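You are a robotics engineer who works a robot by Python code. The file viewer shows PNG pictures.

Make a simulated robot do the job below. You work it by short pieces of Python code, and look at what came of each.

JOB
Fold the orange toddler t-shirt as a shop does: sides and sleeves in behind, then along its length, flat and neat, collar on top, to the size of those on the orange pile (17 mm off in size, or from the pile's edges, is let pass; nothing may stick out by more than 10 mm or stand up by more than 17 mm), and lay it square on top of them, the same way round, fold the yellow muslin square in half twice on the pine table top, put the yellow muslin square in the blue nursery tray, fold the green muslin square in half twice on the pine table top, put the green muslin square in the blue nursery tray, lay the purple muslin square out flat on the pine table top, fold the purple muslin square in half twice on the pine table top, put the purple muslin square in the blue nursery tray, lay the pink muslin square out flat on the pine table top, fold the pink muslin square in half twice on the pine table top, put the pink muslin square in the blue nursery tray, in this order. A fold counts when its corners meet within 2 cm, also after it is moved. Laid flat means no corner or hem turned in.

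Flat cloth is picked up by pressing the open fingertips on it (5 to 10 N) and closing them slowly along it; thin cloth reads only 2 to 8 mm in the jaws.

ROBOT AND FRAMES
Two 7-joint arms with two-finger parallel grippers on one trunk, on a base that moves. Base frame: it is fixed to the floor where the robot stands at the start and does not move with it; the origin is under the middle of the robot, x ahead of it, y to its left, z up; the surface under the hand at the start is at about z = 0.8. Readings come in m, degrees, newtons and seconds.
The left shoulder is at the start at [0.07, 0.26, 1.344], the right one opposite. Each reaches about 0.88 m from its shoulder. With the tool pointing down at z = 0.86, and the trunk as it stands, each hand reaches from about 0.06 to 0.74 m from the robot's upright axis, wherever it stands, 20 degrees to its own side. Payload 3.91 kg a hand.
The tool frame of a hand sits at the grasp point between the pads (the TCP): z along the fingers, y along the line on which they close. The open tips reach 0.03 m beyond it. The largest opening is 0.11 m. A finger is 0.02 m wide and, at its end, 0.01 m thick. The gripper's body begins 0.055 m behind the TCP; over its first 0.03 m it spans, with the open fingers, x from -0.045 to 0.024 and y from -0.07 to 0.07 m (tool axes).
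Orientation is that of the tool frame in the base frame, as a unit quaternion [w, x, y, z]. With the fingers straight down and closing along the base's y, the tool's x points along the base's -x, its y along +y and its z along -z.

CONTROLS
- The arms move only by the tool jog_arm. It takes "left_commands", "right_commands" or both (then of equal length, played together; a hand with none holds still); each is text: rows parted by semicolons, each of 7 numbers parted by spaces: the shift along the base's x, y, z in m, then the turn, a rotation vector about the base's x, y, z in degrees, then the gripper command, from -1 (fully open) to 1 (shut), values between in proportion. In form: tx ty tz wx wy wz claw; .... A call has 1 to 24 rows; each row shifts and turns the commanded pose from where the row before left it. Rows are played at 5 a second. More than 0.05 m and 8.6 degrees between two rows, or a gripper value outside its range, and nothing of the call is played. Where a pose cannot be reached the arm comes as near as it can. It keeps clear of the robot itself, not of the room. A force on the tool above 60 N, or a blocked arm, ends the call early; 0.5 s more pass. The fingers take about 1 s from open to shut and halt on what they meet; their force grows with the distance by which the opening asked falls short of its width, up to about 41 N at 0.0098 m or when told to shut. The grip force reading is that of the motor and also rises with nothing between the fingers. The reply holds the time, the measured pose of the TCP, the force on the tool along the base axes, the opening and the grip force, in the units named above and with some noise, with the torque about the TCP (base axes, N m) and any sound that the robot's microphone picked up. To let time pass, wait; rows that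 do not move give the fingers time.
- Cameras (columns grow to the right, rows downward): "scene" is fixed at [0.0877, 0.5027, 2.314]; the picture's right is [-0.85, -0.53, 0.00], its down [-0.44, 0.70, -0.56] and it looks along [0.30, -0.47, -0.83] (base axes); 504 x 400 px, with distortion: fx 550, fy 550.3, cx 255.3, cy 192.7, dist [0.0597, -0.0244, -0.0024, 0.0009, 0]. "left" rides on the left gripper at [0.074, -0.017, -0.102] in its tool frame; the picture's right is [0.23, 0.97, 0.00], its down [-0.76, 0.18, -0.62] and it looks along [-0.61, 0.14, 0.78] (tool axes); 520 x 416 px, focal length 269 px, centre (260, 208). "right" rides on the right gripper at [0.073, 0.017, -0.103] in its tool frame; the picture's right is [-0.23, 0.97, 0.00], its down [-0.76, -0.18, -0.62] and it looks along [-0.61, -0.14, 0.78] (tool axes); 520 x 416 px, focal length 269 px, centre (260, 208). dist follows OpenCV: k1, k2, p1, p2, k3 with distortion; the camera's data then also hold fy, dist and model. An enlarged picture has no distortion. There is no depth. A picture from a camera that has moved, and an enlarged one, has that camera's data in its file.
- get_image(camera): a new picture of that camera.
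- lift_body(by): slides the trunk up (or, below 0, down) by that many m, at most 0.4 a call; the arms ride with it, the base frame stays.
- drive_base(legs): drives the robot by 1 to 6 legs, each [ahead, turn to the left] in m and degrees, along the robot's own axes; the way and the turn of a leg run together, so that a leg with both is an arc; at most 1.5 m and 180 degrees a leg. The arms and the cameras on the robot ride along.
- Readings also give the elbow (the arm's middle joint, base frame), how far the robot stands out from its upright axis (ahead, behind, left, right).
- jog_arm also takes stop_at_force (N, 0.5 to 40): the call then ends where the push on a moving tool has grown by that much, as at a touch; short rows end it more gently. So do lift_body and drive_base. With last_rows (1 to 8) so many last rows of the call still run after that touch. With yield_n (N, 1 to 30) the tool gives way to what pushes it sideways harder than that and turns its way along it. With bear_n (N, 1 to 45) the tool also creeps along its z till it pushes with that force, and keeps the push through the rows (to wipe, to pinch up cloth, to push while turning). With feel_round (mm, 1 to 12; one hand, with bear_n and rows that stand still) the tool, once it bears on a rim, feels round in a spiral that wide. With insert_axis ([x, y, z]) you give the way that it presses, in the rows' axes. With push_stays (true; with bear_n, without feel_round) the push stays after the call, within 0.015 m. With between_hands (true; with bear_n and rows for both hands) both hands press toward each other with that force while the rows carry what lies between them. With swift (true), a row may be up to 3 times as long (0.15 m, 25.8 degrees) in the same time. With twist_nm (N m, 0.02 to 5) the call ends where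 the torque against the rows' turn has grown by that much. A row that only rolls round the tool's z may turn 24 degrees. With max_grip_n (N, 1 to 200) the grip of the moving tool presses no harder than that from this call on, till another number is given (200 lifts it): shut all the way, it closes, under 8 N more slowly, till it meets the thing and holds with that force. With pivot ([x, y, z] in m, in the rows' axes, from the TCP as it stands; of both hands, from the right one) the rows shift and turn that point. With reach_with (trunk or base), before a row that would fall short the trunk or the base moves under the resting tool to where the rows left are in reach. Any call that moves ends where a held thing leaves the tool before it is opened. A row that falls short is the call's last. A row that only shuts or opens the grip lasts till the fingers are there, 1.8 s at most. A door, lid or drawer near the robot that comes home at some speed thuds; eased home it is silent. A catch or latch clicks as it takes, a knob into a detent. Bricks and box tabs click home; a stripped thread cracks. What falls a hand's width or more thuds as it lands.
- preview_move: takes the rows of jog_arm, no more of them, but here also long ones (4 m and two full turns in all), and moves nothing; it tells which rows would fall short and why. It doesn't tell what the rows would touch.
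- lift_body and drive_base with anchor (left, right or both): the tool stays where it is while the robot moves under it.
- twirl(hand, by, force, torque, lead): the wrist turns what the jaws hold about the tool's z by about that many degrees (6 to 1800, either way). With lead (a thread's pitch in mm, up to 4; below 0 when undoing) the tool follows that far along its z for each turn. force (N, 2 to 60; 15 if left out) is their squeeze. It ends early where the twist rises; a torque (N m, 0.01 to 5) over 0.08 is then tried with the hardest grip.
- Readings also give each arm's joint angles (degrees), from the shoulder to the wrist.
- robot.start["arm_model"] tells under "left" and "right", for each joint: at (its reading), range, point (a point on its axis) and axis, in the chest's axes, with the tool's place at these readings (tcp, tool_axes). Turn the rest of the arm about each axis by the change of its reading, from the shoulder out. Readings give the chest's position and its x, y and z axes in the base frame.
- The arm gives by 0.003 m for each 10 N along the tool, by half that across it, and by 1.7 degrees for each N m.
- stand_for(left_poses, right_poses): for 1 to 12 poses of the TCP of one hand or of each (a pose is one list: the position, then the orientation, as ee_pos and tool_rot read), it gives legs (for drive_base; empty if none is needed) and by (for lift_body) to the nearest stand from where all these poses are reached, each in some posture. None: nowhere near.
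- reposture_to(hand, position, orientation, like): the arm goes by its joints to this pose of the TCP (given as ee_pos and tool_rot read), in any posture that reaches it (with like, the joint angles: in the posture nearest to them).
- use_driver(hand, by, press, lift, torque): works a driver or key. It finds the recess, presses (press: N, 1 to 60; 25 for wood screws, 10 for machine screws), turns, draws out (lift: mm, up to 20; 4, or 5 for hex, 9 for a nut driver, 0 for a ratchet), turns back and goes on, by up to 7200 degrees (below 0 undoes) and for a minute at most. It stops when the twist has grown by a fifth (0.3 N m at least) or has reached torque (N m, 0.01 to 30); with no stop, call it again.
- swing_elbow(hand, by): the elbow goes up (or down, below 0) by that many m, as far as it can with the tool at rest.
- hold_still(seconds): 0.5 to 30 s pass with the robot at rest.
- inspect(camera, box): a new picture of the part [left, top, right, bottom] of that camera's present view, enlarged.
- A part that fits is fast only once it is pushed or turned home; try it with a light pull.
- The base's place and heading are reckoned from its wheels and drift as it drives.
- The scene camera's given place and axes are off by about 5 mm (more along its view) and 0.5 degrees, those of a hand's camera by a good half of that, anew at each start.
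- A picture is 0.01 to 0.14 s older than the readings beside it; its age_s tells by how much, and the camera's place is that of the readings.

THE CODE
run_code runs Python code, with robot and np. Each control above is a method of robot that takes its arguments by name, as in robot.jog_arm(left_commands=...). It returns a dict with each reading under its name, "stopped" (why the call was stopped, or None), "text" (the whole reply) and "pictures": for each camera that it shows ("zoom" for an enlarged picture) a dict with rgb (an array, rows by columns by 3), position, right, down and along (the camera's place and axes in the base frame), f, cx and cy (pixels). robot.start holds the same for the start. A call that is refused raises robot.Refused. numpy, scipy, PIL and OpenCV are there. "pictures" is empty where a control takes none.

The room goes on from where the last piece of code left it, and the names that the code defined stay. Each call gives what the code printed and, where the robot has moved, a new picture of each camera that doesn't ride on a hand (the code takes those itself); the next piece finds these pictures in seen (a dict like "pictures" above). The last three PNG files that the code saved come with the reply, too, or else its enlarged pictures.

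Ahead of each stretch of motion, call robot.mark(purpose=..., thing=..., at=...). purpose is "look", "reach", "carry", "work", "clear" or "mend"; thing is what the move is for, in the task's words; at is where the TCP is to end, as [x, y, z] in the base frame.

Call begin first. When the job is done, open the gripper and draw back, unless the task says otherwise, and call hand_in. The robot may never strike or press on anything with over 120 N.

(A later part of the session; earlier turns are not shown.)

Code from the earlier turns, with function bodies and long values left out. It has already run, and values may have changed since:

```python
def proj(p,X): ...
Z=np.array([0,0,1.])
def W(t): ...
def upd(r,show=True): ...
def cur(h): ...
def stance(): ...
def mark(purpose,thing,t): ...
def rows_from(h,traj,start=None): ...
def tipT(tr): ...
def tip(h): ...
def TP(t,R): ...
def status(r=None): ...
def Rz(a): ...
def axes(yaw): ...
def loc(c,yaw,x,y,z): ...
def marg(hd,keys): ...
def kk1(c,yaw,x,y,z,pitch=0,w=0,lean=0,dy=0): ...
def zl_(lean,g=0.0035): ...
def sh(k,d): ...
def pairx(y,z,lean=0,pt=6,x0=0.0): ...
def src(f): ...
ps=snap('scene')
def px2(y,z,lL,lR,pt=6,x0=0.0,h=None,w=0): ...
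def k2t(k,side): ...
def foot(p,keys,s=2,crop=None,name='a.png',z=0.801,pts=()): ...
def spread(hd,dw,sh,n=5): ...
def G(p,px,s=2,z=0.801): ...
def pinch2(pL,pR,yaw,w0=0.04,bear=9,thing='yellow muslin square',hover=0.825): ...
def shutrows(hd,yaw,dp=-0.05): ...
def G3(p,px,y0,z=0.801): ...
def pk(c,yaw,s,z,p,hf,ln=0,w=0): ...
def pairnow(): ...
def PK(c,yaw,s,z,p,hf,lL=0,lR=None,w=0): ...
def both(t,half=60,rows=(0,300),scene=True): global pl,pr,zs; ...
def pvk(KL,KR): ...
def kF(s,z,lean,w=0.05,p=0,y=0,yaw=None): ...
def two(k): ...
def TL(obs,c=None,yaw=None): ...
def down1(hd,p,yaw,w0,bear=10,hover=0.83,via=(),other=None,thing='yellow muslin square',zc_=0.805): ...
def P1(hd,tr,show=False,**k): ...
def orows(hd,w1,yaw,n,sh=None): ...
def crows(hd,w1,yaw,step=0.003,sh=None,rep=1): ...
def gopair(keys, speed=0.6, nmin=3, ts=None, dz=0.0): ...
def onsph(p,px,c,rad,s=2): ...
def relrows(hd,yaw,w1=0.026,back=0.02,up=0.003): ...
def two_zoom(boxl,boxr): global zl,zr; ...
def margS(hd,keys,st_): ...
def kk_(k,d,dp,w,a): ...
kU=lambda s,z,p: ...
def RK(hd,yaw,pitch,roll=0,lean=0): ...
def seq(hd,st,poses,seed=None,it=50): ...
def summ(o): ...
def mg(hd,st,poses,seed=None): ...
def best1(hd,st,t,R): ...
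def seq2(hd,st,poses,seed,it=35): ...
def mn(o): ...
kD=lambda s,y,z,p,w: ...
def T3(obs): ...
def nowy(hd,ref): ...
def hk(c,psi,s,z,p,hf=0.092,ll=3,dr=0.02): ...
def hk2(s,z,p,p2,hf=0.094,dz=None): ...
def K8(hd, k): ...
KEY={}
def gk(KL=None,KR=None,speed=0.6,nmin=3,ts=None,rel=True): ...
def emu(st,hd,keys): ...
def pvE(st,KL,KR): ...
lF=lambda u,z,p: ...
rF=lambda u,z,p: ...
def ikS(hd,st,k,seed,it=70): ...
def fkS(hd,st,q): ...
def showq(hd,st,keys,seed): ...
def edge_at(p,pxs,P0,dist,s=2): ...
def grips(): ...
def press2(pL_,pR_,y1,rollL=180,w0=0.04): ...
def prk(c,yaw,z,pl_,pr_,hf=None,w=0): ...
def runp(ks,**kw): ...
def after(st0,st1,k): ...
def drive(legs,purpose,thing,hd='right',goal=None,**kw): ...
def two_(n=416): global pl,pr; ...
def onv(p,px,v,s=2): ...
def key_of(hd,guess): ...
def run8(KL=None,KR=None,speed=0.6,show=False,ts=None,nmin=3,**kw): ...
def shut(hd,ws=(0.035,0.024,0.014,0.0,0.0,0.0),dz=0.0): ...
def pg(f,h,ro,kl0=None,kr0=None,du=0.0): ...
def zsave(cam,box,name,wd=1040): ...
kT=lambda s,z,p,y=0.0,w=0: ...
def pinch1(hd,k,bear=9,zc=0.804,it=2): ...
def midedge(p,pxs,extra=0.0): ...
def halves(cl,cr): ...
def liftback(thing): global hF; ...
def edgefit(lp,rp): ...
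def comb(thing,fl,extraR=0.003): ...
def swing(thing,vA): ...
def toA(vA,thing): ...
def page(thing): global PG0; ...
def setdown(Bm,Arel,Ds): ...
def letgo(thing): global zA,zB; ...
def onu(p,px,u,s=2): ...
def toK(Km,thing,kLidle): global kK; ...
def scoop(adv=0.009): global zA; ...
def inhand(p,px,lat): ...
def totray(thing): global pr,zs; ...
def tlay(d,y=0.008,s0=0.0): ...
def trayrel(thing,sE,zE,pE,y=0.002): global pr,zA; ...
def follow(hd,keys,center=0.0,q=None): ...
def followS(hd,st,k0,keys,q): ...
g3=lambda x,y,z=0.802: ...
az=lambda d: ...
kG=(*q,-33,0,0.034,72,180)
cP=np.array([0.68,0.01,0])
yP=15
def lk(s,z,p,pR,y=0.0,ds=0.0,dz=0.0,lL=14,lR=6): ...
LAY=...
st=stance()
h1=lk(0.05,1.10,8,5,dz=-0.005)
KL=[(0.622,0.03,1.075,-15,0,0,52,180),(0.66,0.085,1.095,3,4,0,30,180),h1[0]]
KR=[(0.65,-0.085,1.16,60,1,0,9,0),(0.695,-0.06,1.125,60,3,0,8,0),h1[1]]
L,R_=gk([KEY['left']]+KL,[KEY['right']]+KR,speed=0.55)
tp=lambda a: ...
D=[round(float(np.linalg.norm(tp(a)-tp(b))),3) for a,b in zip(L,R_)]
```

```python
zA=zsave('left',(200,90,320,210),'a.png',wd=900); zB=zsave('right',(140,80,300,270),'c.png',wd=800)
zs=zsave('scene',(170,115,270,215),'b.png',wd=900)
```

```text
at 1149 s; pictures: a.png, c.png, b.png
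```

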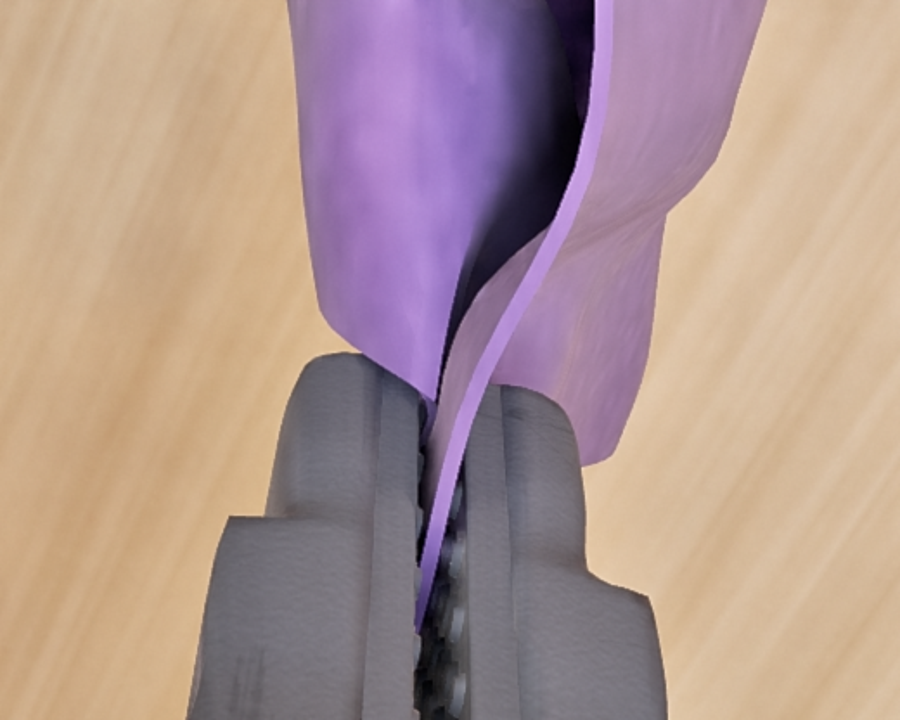

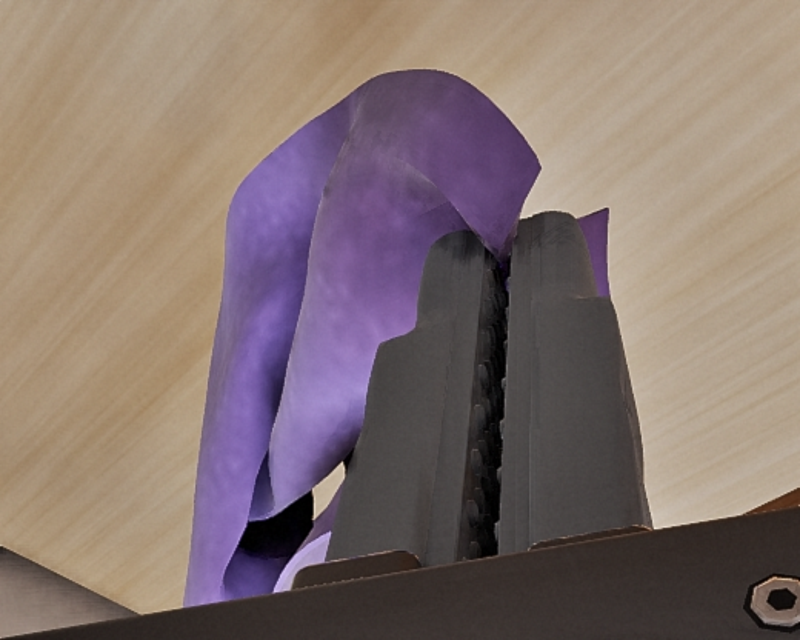

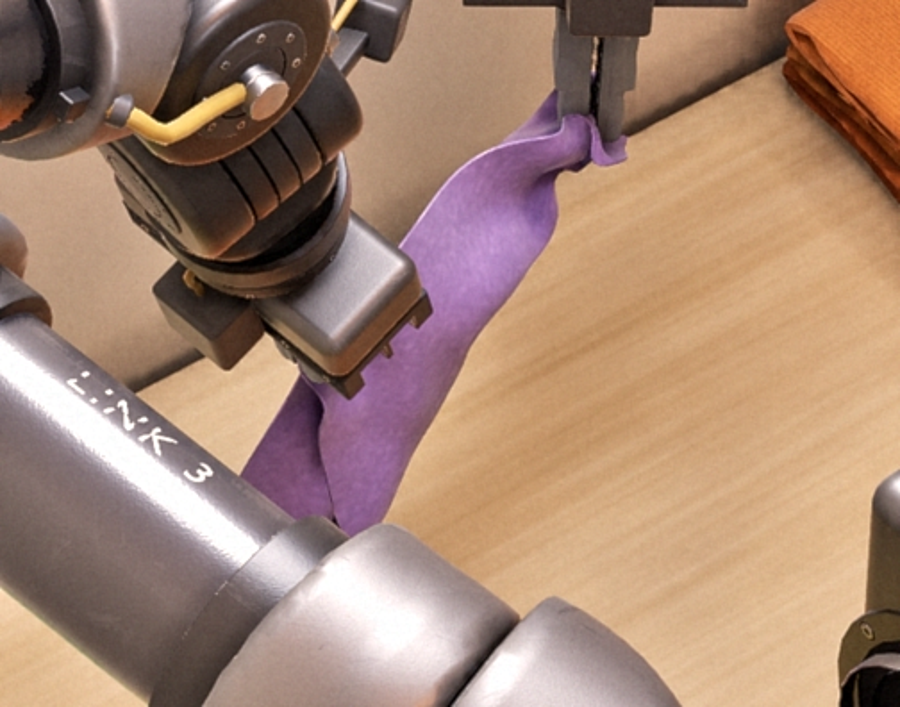

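```python
r0=np.array([0.62,-0.10,1.19]); r1=np.array([0.675,-0.07,1.15]); dl=Rz(8)@(np.array(kG[:3])-r0) if Rz(8).shape==(3,3) else None
print(dl)
kl1=(*(r1+dl),-25,0,0,72,180); kr1=(*r1,68,0,0,10,0)
KL=[(0.69,0.085,1.055,0,4,0,36,180),kl1]; KR=[(0.71,-0.055,1.122,64,2,0,8,0),kr1]
L,R_=gk([KEY['left']]+KL,[KEY['right']]+KR,speed=0.55); D=[round(float(np.linalg.norm(tp(a)-tp(b))),3) for a,b in zip(L,R_)]; print(D)
follow('left',KL)
if max(D)<0.161:
    mark('mend','purple muslin square',K8('left',kl1)[0])
    run8(KL,KR,speed=0.6,show=True)
    R=cur('left')[1]; t=tip('left')
    P1('left',[(TP(t-R[:,2]*d,R),R,w) for d,w in ((0.0,0.012),(0.002,0.016),(0.006,0.016),(0.008,0.016))]); KEY['left']=(*tip('left'),-25,0,0.016,72,180)
    two_(416); zA=zsave('left',(200,90,320,210),'a.png',wd=900); c=proj(ps,W(np.array([0.66,-0.03,1.04]))); zs=zsave('scene',(c[0]-45,c[1]-36,c[0]+45,c[1]+36),'b.png')
```

```text
[-0.03   0.064 -0.135]
[0.158, 0.157, 0.156, 0.156, 0.156, 0.156, 0.156, 0.156, 0.157, 0.156, 0.156, 0.156, 0.156, 0.155, 0.155, 0.154, 0.154, 0.154, 0.153, 0.153, 0.153]
0 [0.698 0.119 1.125] [ 105.   20. -125.  109.  -43.   -5.  -87.] elb [0.584 0.367 1.504] e0.000
4 [0.692 0.11  1.093] [  96.   27. -125.  106.  -29.    1. -107.] elb [0.569 0.414 1.451] e0.000
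8 [0.681 0.084 1.059] [  85.   29. -124.   93.  -15.   22. -125.] elb [0.562 0.421 1.384] e0.000
12 [0.665 0.043 1.033] [  75.   22. -121.   77.   -8.   46. -132.] elb [0.569 0.38  1.319] e0.000
15 [0.657 0.02  1.024] [  70.   17. -120.   68.   -6.   57. -133.] elb [0.57  0.349 1.29 ] e0.000
t=1153.7 stance [ 0.193 -0.036  5.525  1.428]
  l p [0.656 0.02  1.025] z [-0.4  -0.86 -0.31] x [-0.13 -0.28  0.95] w 0.0023 g 41.0 F [ 1.  -0.4 -0.3] q [  70   17 -120   68   -6   57 -133] elb [0.57 0.35 1.29]
  r p [ 0.679 -0.072  1.18 ] z [-0.16  0.07 -0.98] x [ 0.91 -0.37 -0.18] w 0.0025 g 41.1 F [-0.3  0.3 -0.4] q [ 103   14 -108  100  -69   19   24] elb [ 0.66 -0.31  1.5 ]
at 1156 s; pictures: scene, c.png, a.png, b.png
```

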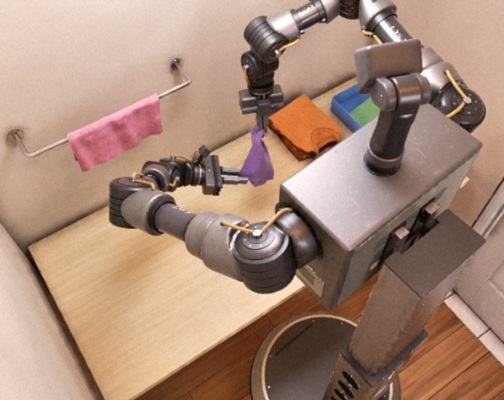

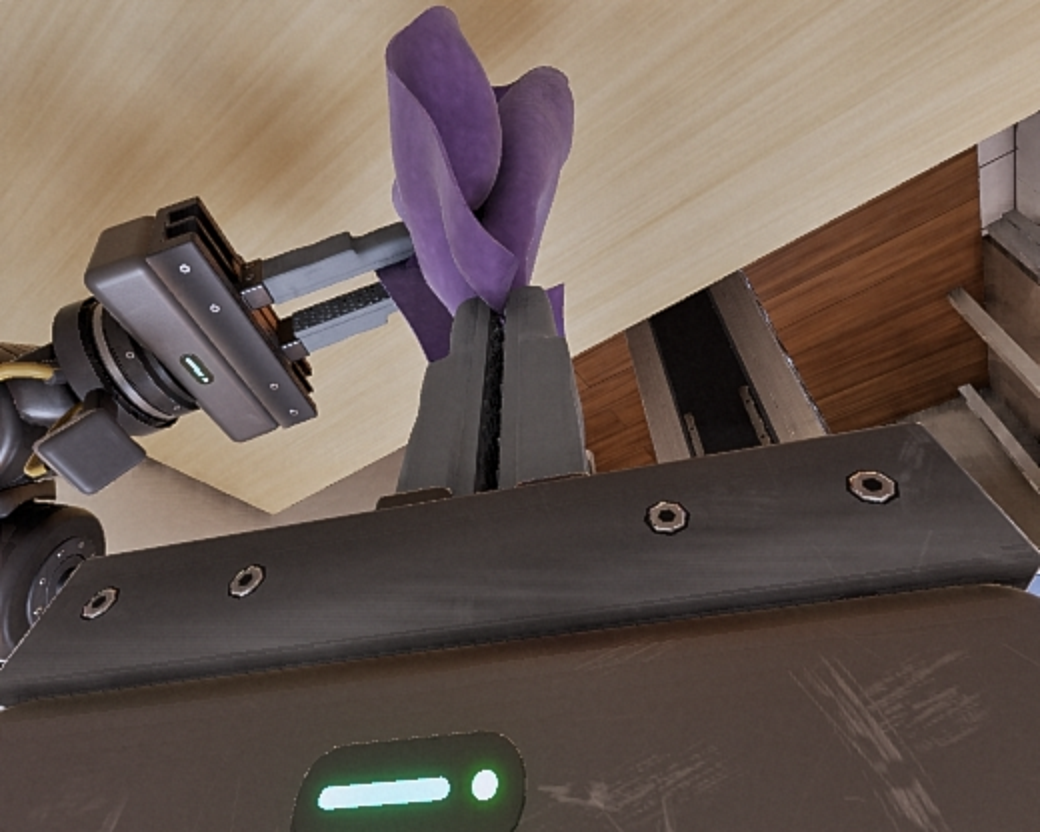

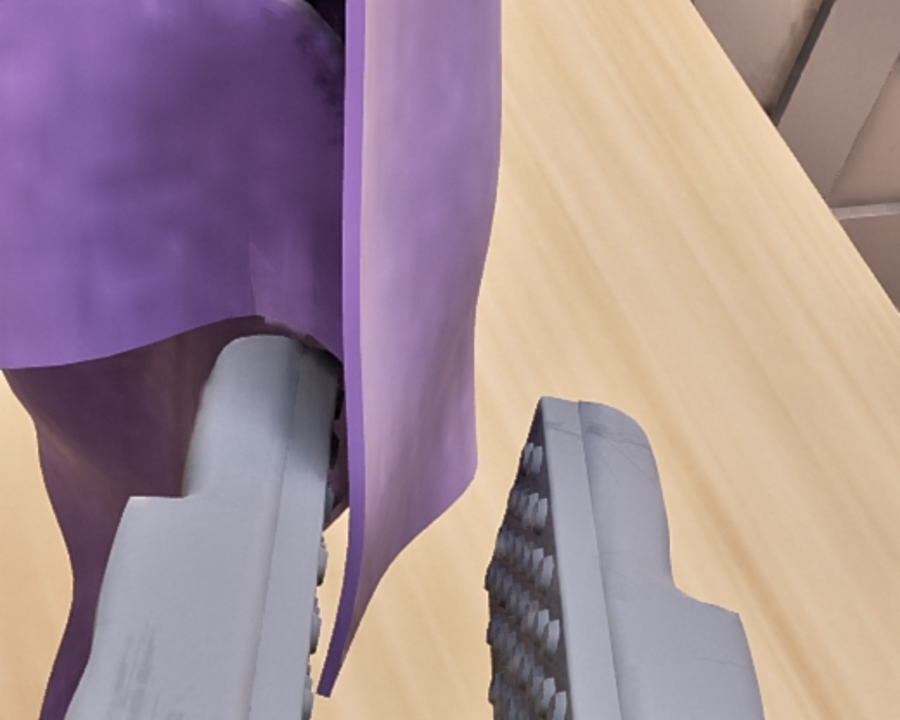

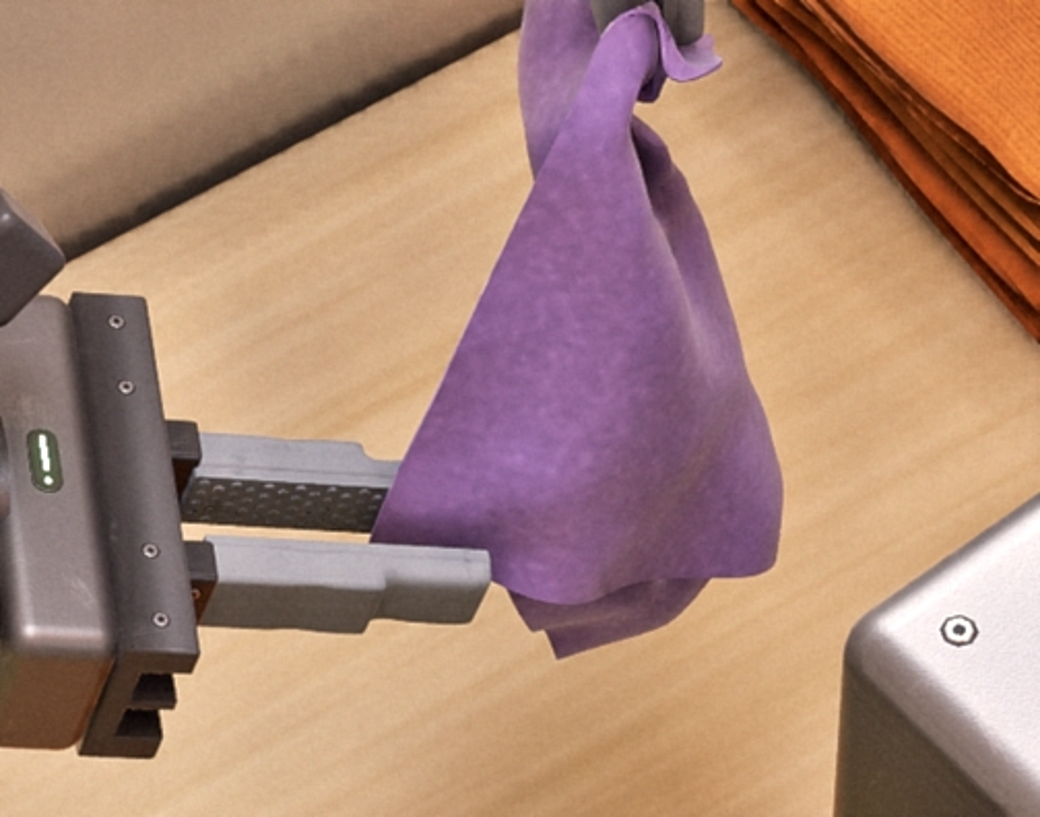

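```python
R=cur('left')[1]; t=tip('left')
P1('left',[(TP(t-R[:,2]*d-R[:,1]*d*0.25,R),R,0.016) for d in (0.004,0.009,0.012)]); KEY['left']=(*tip('left'),-25,0,0.016,72,180)
zA=zsave('left',(200,90,320,210),'a.png',wd=900); zs=zsave('scene',(c[0]-45,c[1]-36,c[0]+45,c[1]+36),'b.png')
```

```text
at 1157 s; pictures: scene, a.png, b.png
```

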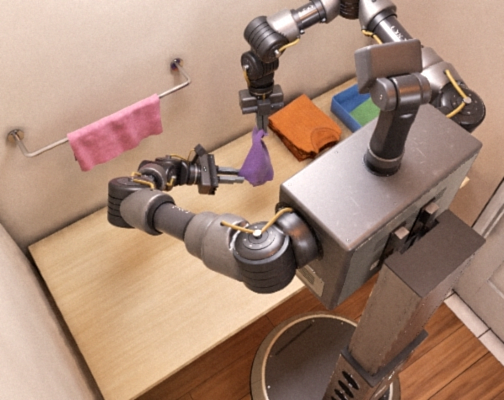

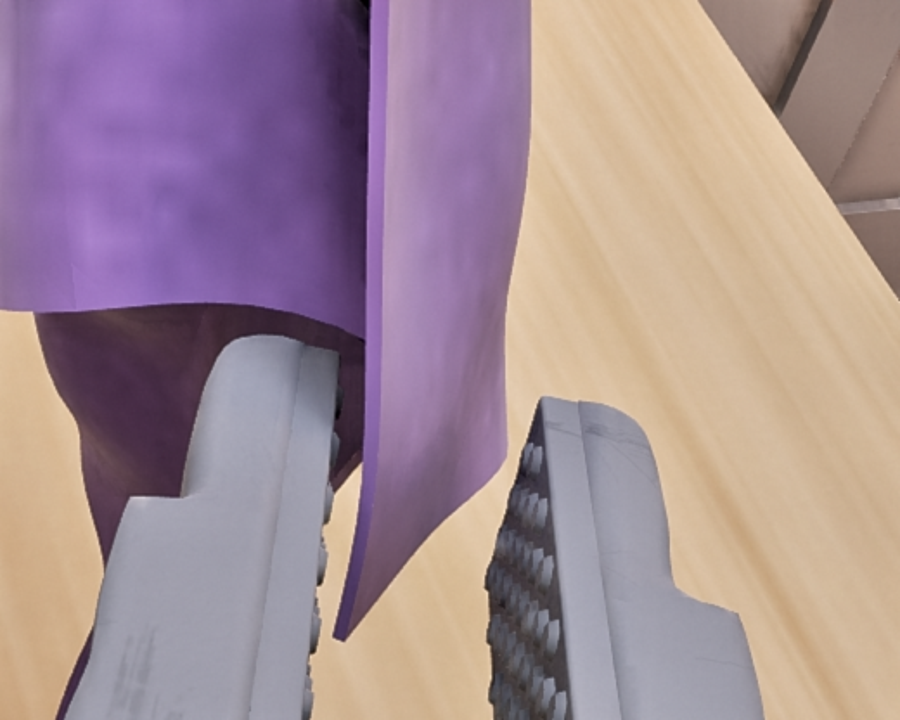

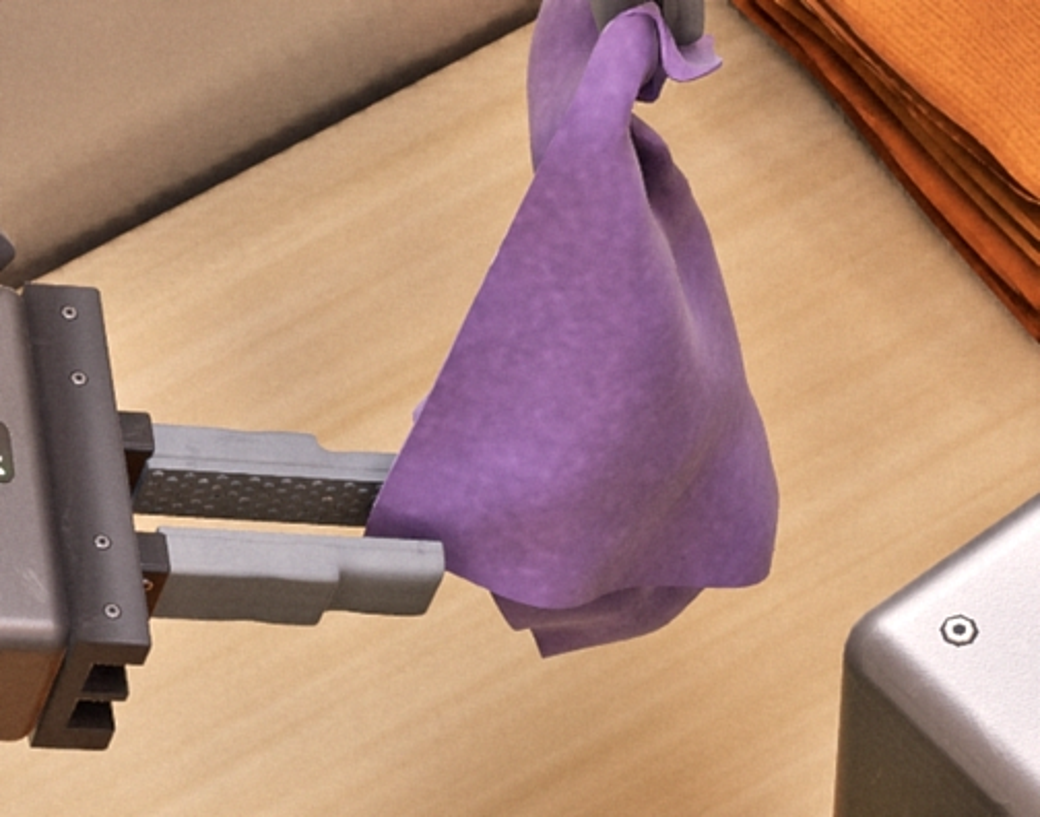

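```python
R=cur('left')[1]; t=tip('left')
P1('left',[(TP(t-R[:,2]*d,R),R,w) for d,w in ((0.002,0.016),(0.004,0.016),(0.004,0.0),(0.004,0.0),(0.004,0.0))]); KEY['left']=(*tip('left'),-25,0,0,72,180); print(grips())
zA=zsave('left',(200,90,320,210),'a.png',wd=900); zs=zsave('scene',(c[0]-45,c[1]-36,c[0]+45,c[1]+36),'b.png')
```

```text
{'left': (0.0021, 40.8), 'right': (0.0025, 41.1)}
at 1159 s; pictures: scene, a.png, b.png
```

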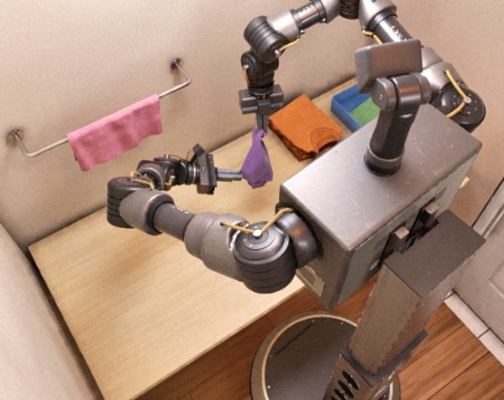

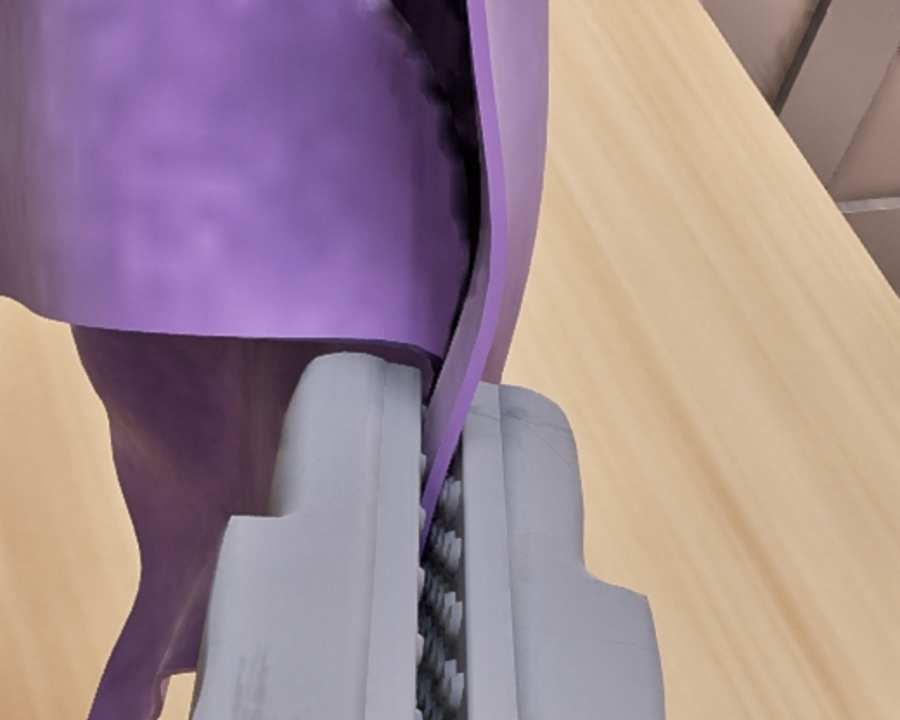

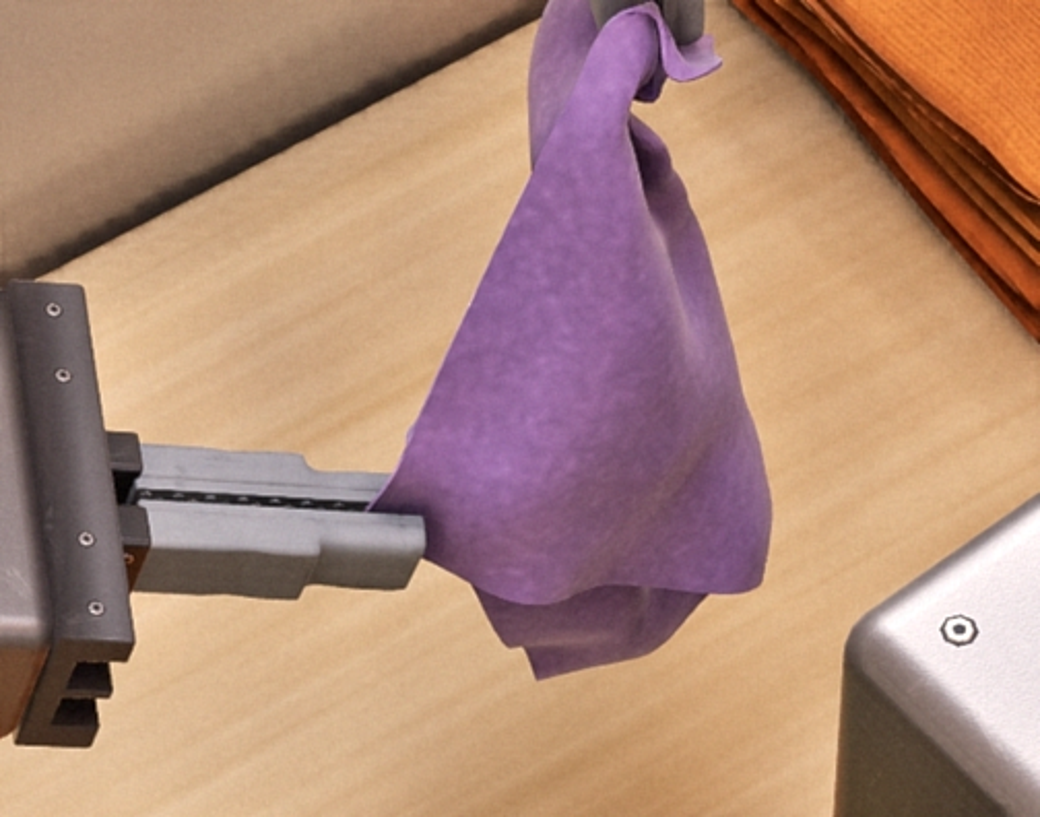

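```python
print(np.linalg.norm(tip('left')-tip('right')))
def lk(s,z,p,pR,y=0.0,ds=0.0,dz=0.0,lL=14,lR=6):
    return (*loc(cP,yP,s,0.097+y,z),yP,p,0,lL,180),(*loc(cP,yP,s+ds,-0.065+y,z+dz),yP+45,pR,0,lR,0)
h1=lk(0.08,1.08,12,8,dz=-0.008)
KL=[(0.695,0.075,1.05,-3,5,0,42,180),h1[0]]; KR=[(0.72,-0.058,1.115,64,4,0,8,0),h1[1]]
L,R_=gk([KEY['left']]+KL,[KEY['right']]+KR,speed=0.55); D=[round(float(np.linalg.norm(tp(a)-tp(b))),3) for a,b in zip(L,R_)]; print(D)
if max(D)<0.166:
    mark('work','purple muslin square',K8('left',h1[0])[0])
    run8(KL,KR,speed=0.55,show=True); print(grips())
    two_(416); c=proj(ps,W(np.array([0.74,0.04,0.98]))); zs=zsave('scene',(c[0]-60,c[1]-48,c[0]+60,c[1]+48),'b.png')
```

```text
0.1534535008306416
[0.153, 0.152, 0.152, 0.151, 0.15, 0.15, 0.149, 0.149, 0.149, 0.15, 0.15, 0.151, 0.152, 0.153, 0.155, 0.156, 0.157, 0.159, 0.16, 0.161, 0.162]
t=1163.9 stance [ 0.193 -0.037  5.525  1.429]
  l p [0.724 0.13  1.109] z [ 0.26 -0.18 -0.95] x [ 0.2  -0.95  0.23] w 0.0019 g 41.0 F [ 0.5  0.1 -0.4] q [ 101   20 -123  105  -46   -9  -90] elb [0.59 0.37 1.48]
  r p [ 0.775 -0.037  1.101] z [-0.03  0.17 -0.99] x [ 0.87 -0.48 -0.11] w 0.0025 g 40.7 F [-0.5 -0.   0. ] q [  94    8 -113   76  -59   13   16] elb [ 0.67 -0.28  1.44]
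{'left': (0.0019, 41.0), 'right': (0.0025, 40.7)}
at 1165 s; pictures: scene, a.png, c.png, b.png
```

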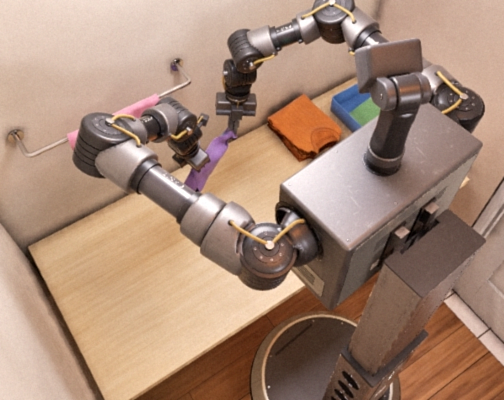

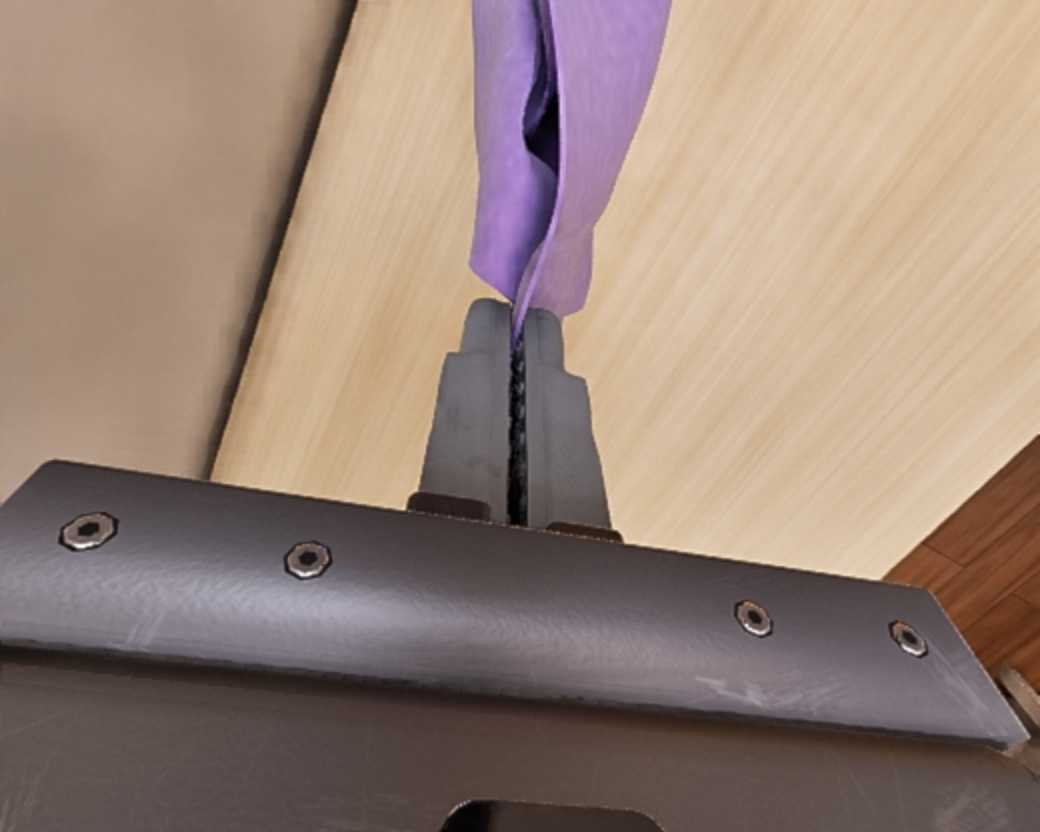

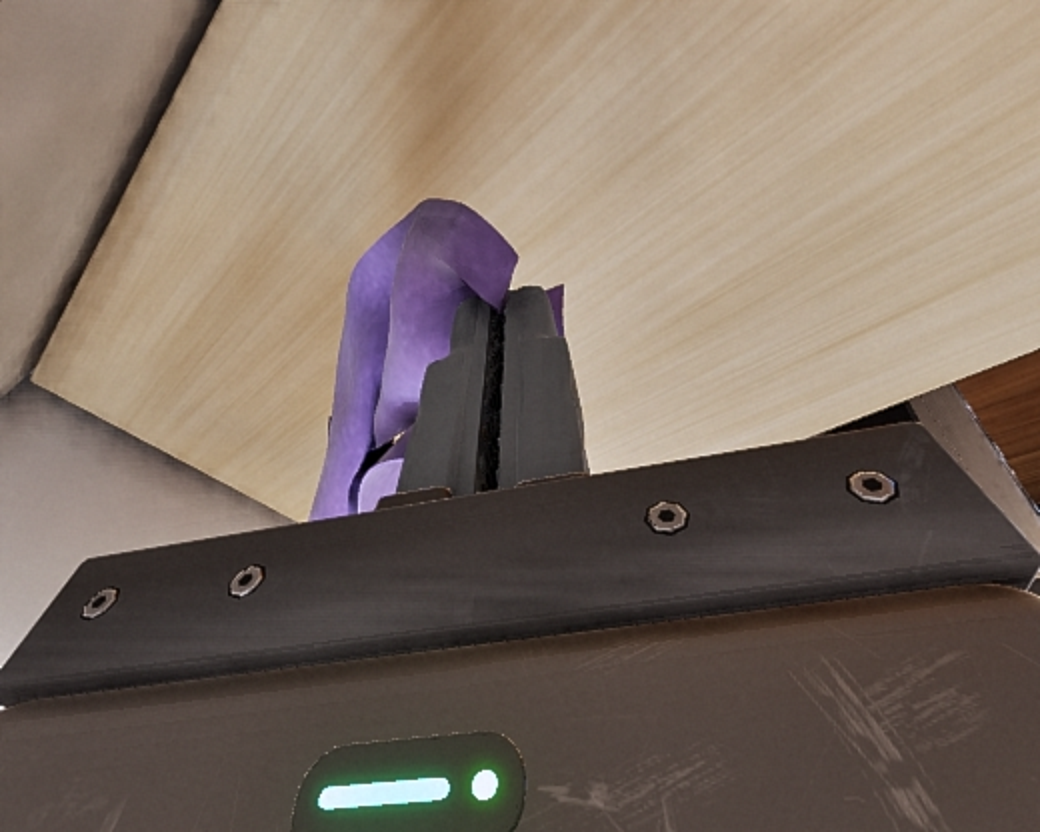

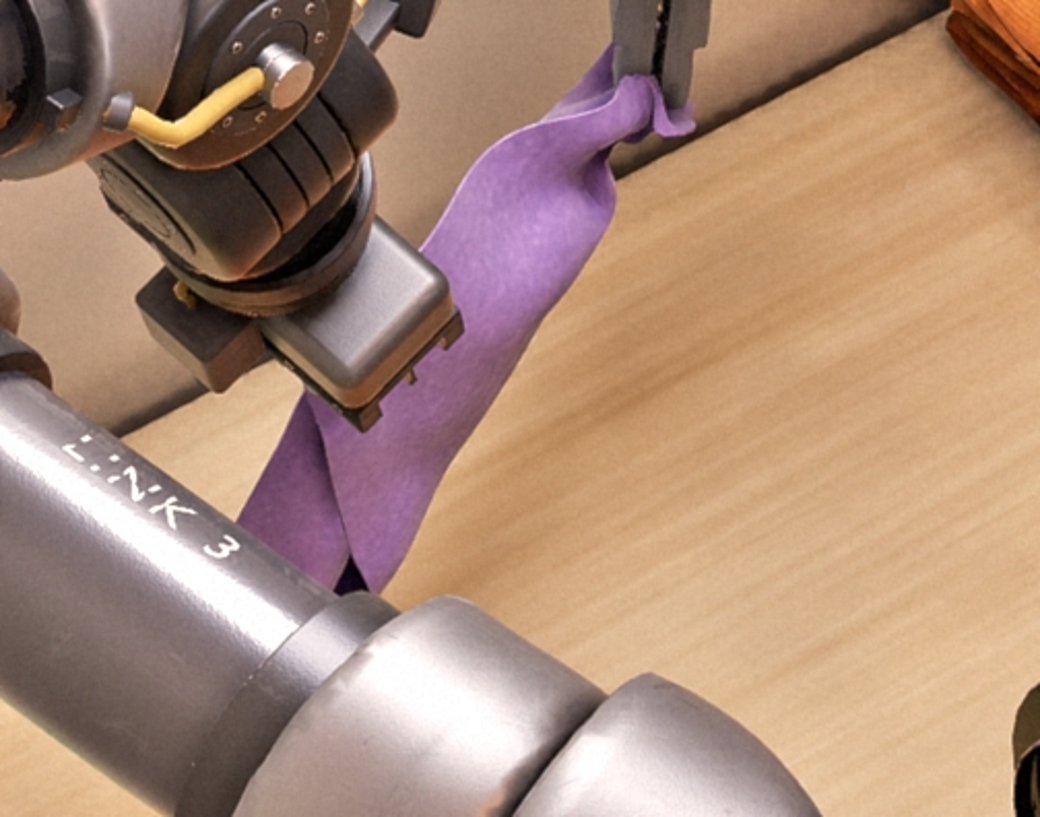

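```python
zA=zsave('left',(220,110,305,195),'a.png',wd=950); zB=zsave('left',(210,0,350,140),'c.png',wd=900)
zs=zsave('scene',(170,140,240,210),'b.png',wd=900)
```

```text
at 1165 s; pictures: a.png, c.png, b.png
```

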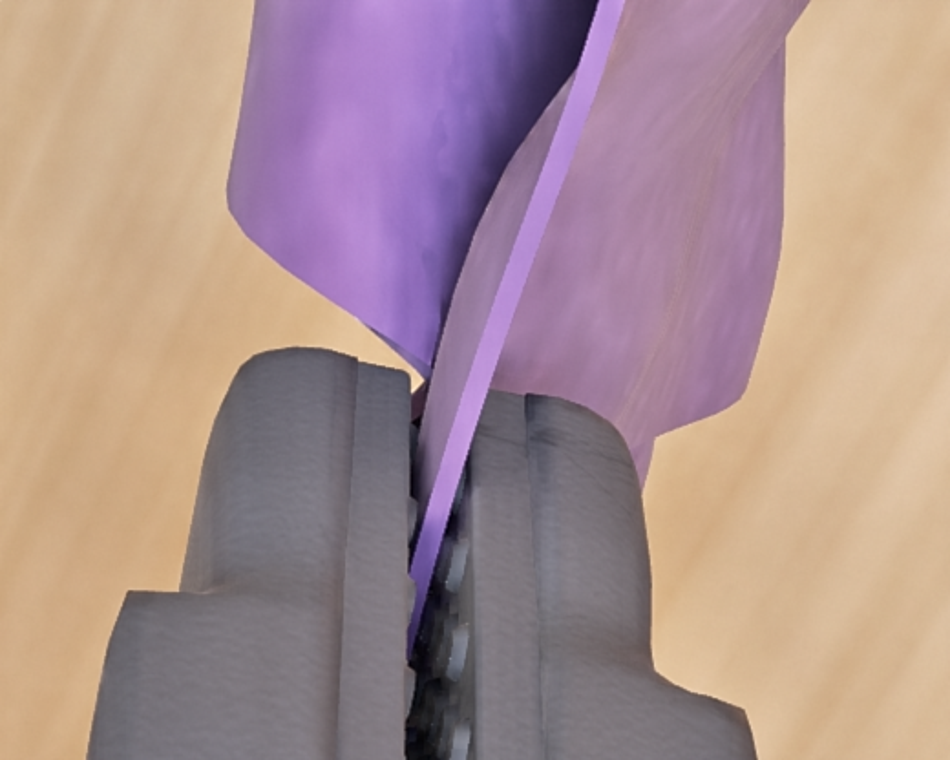

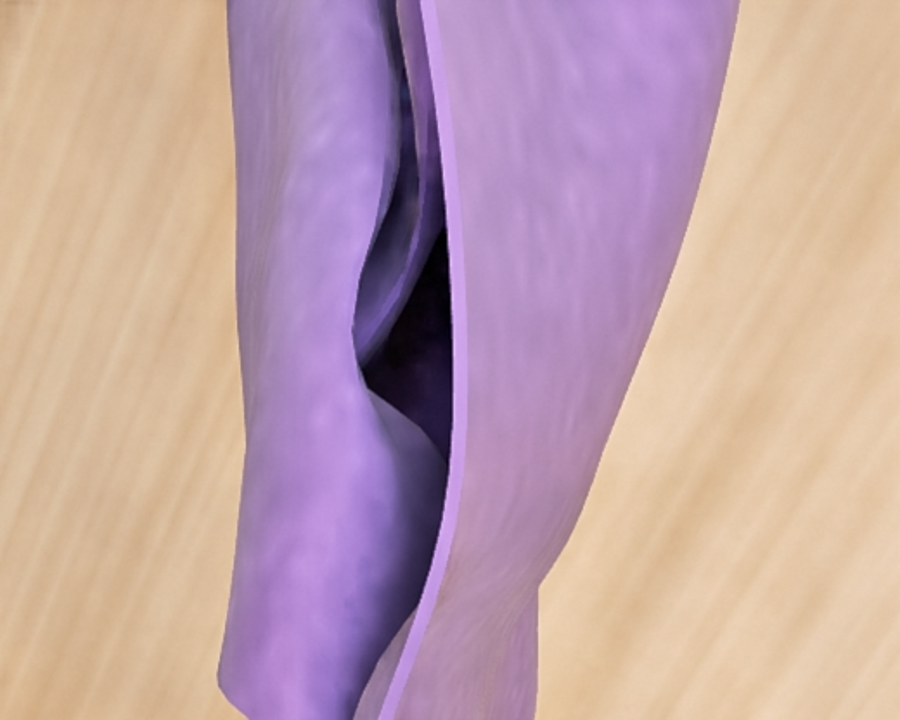

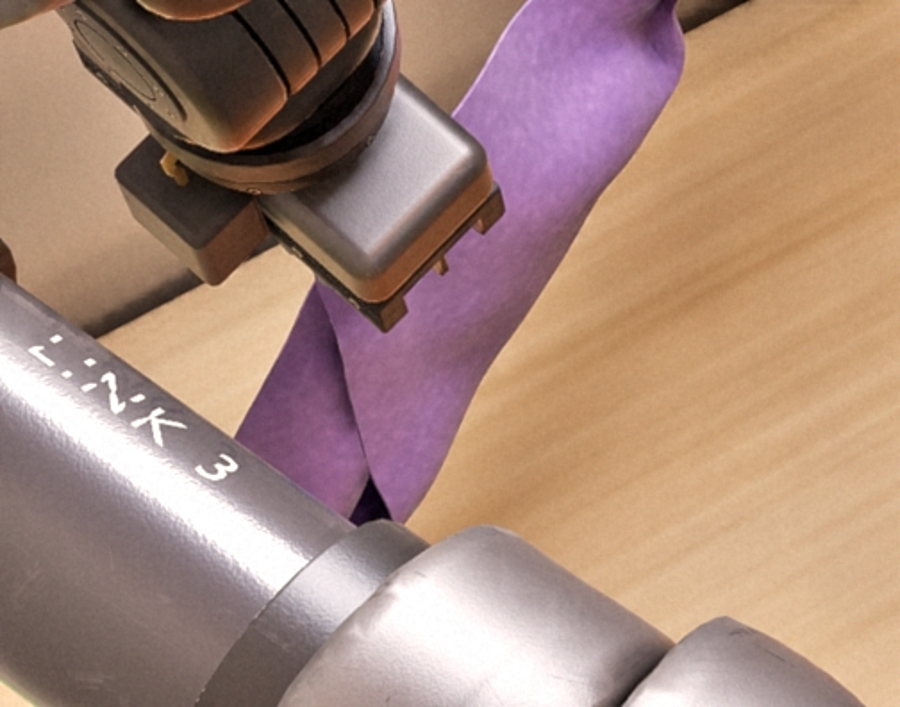

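```python
a_,b_=axes(yP)
def shake(steps,inw=0.006):
    tr={}
    for hd,sg in (('left',-1),('right',1)):
        p,R=cur(hd); q=p+b_*sg*inw; tr[hd]=[]
        for s,z in steps: tr[hd].append((q+a_*s+Z*z,R,0.0))
    a={h+'_commands':';'.join(rows_from(h,tr[h])) for h in tr}
    pv=robot.preview_move(**a); print(pv['text'][:200])
    if any('short' in k for k in pv): return
    r=upd(robot.jog_arm(**a,swift=True),show=False); status(r); print(r.get('stopped'),grips())
    for hd in tr: KEY[hd]=(*tip(hd),*KEY[hd][3:])
mark('work','purple muslin square',cur('left')[0]-a_*0.03)
shake([(-0.07,0.115),(-0.01,-0.01),(-0.08,0.11),(-0.02,-0.01),(-0.03,0.0),(-0.03,0.0)])
two_(416); c=proj(ps,W(np.array([0.72,0.04,0.98]))); zs=zsave('scene',(c[0]-60,c[1]-48,c[0]+60,c[1]+48),'b.png')
```

```text
every row is in reach
t=1167.3 stance [ 0.193 -0.035  5.525  1.43 ]
  l p [0.699 0.117 1.107] z [ 0.26 -0.18 -0.95] x [ 0.2  -0.95  0.24] w 0.0019 g 41.0 F [ 0.7  0.5 -0.1] q [ 101   19 -123  110  -47  -13  -86] elb [0.59 0.36 1.48]
  r p [ 0.748 -0.039  1.1  ] z [-0.02  0.17 -0.99] x [ 0.87 -0.48 -0.1 ] w 0.0025 g 40.4 F [-0.7  0.   0.4] q [  94   10 -113   84  -59    9   21] elb [ 0.67 -0.29  1.44]
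None {'left': (0.0019, 41.0), 'right': (0.0025, 40.4)}
at 1168 s; pictures: scene, a.png, c.png, b.png
```

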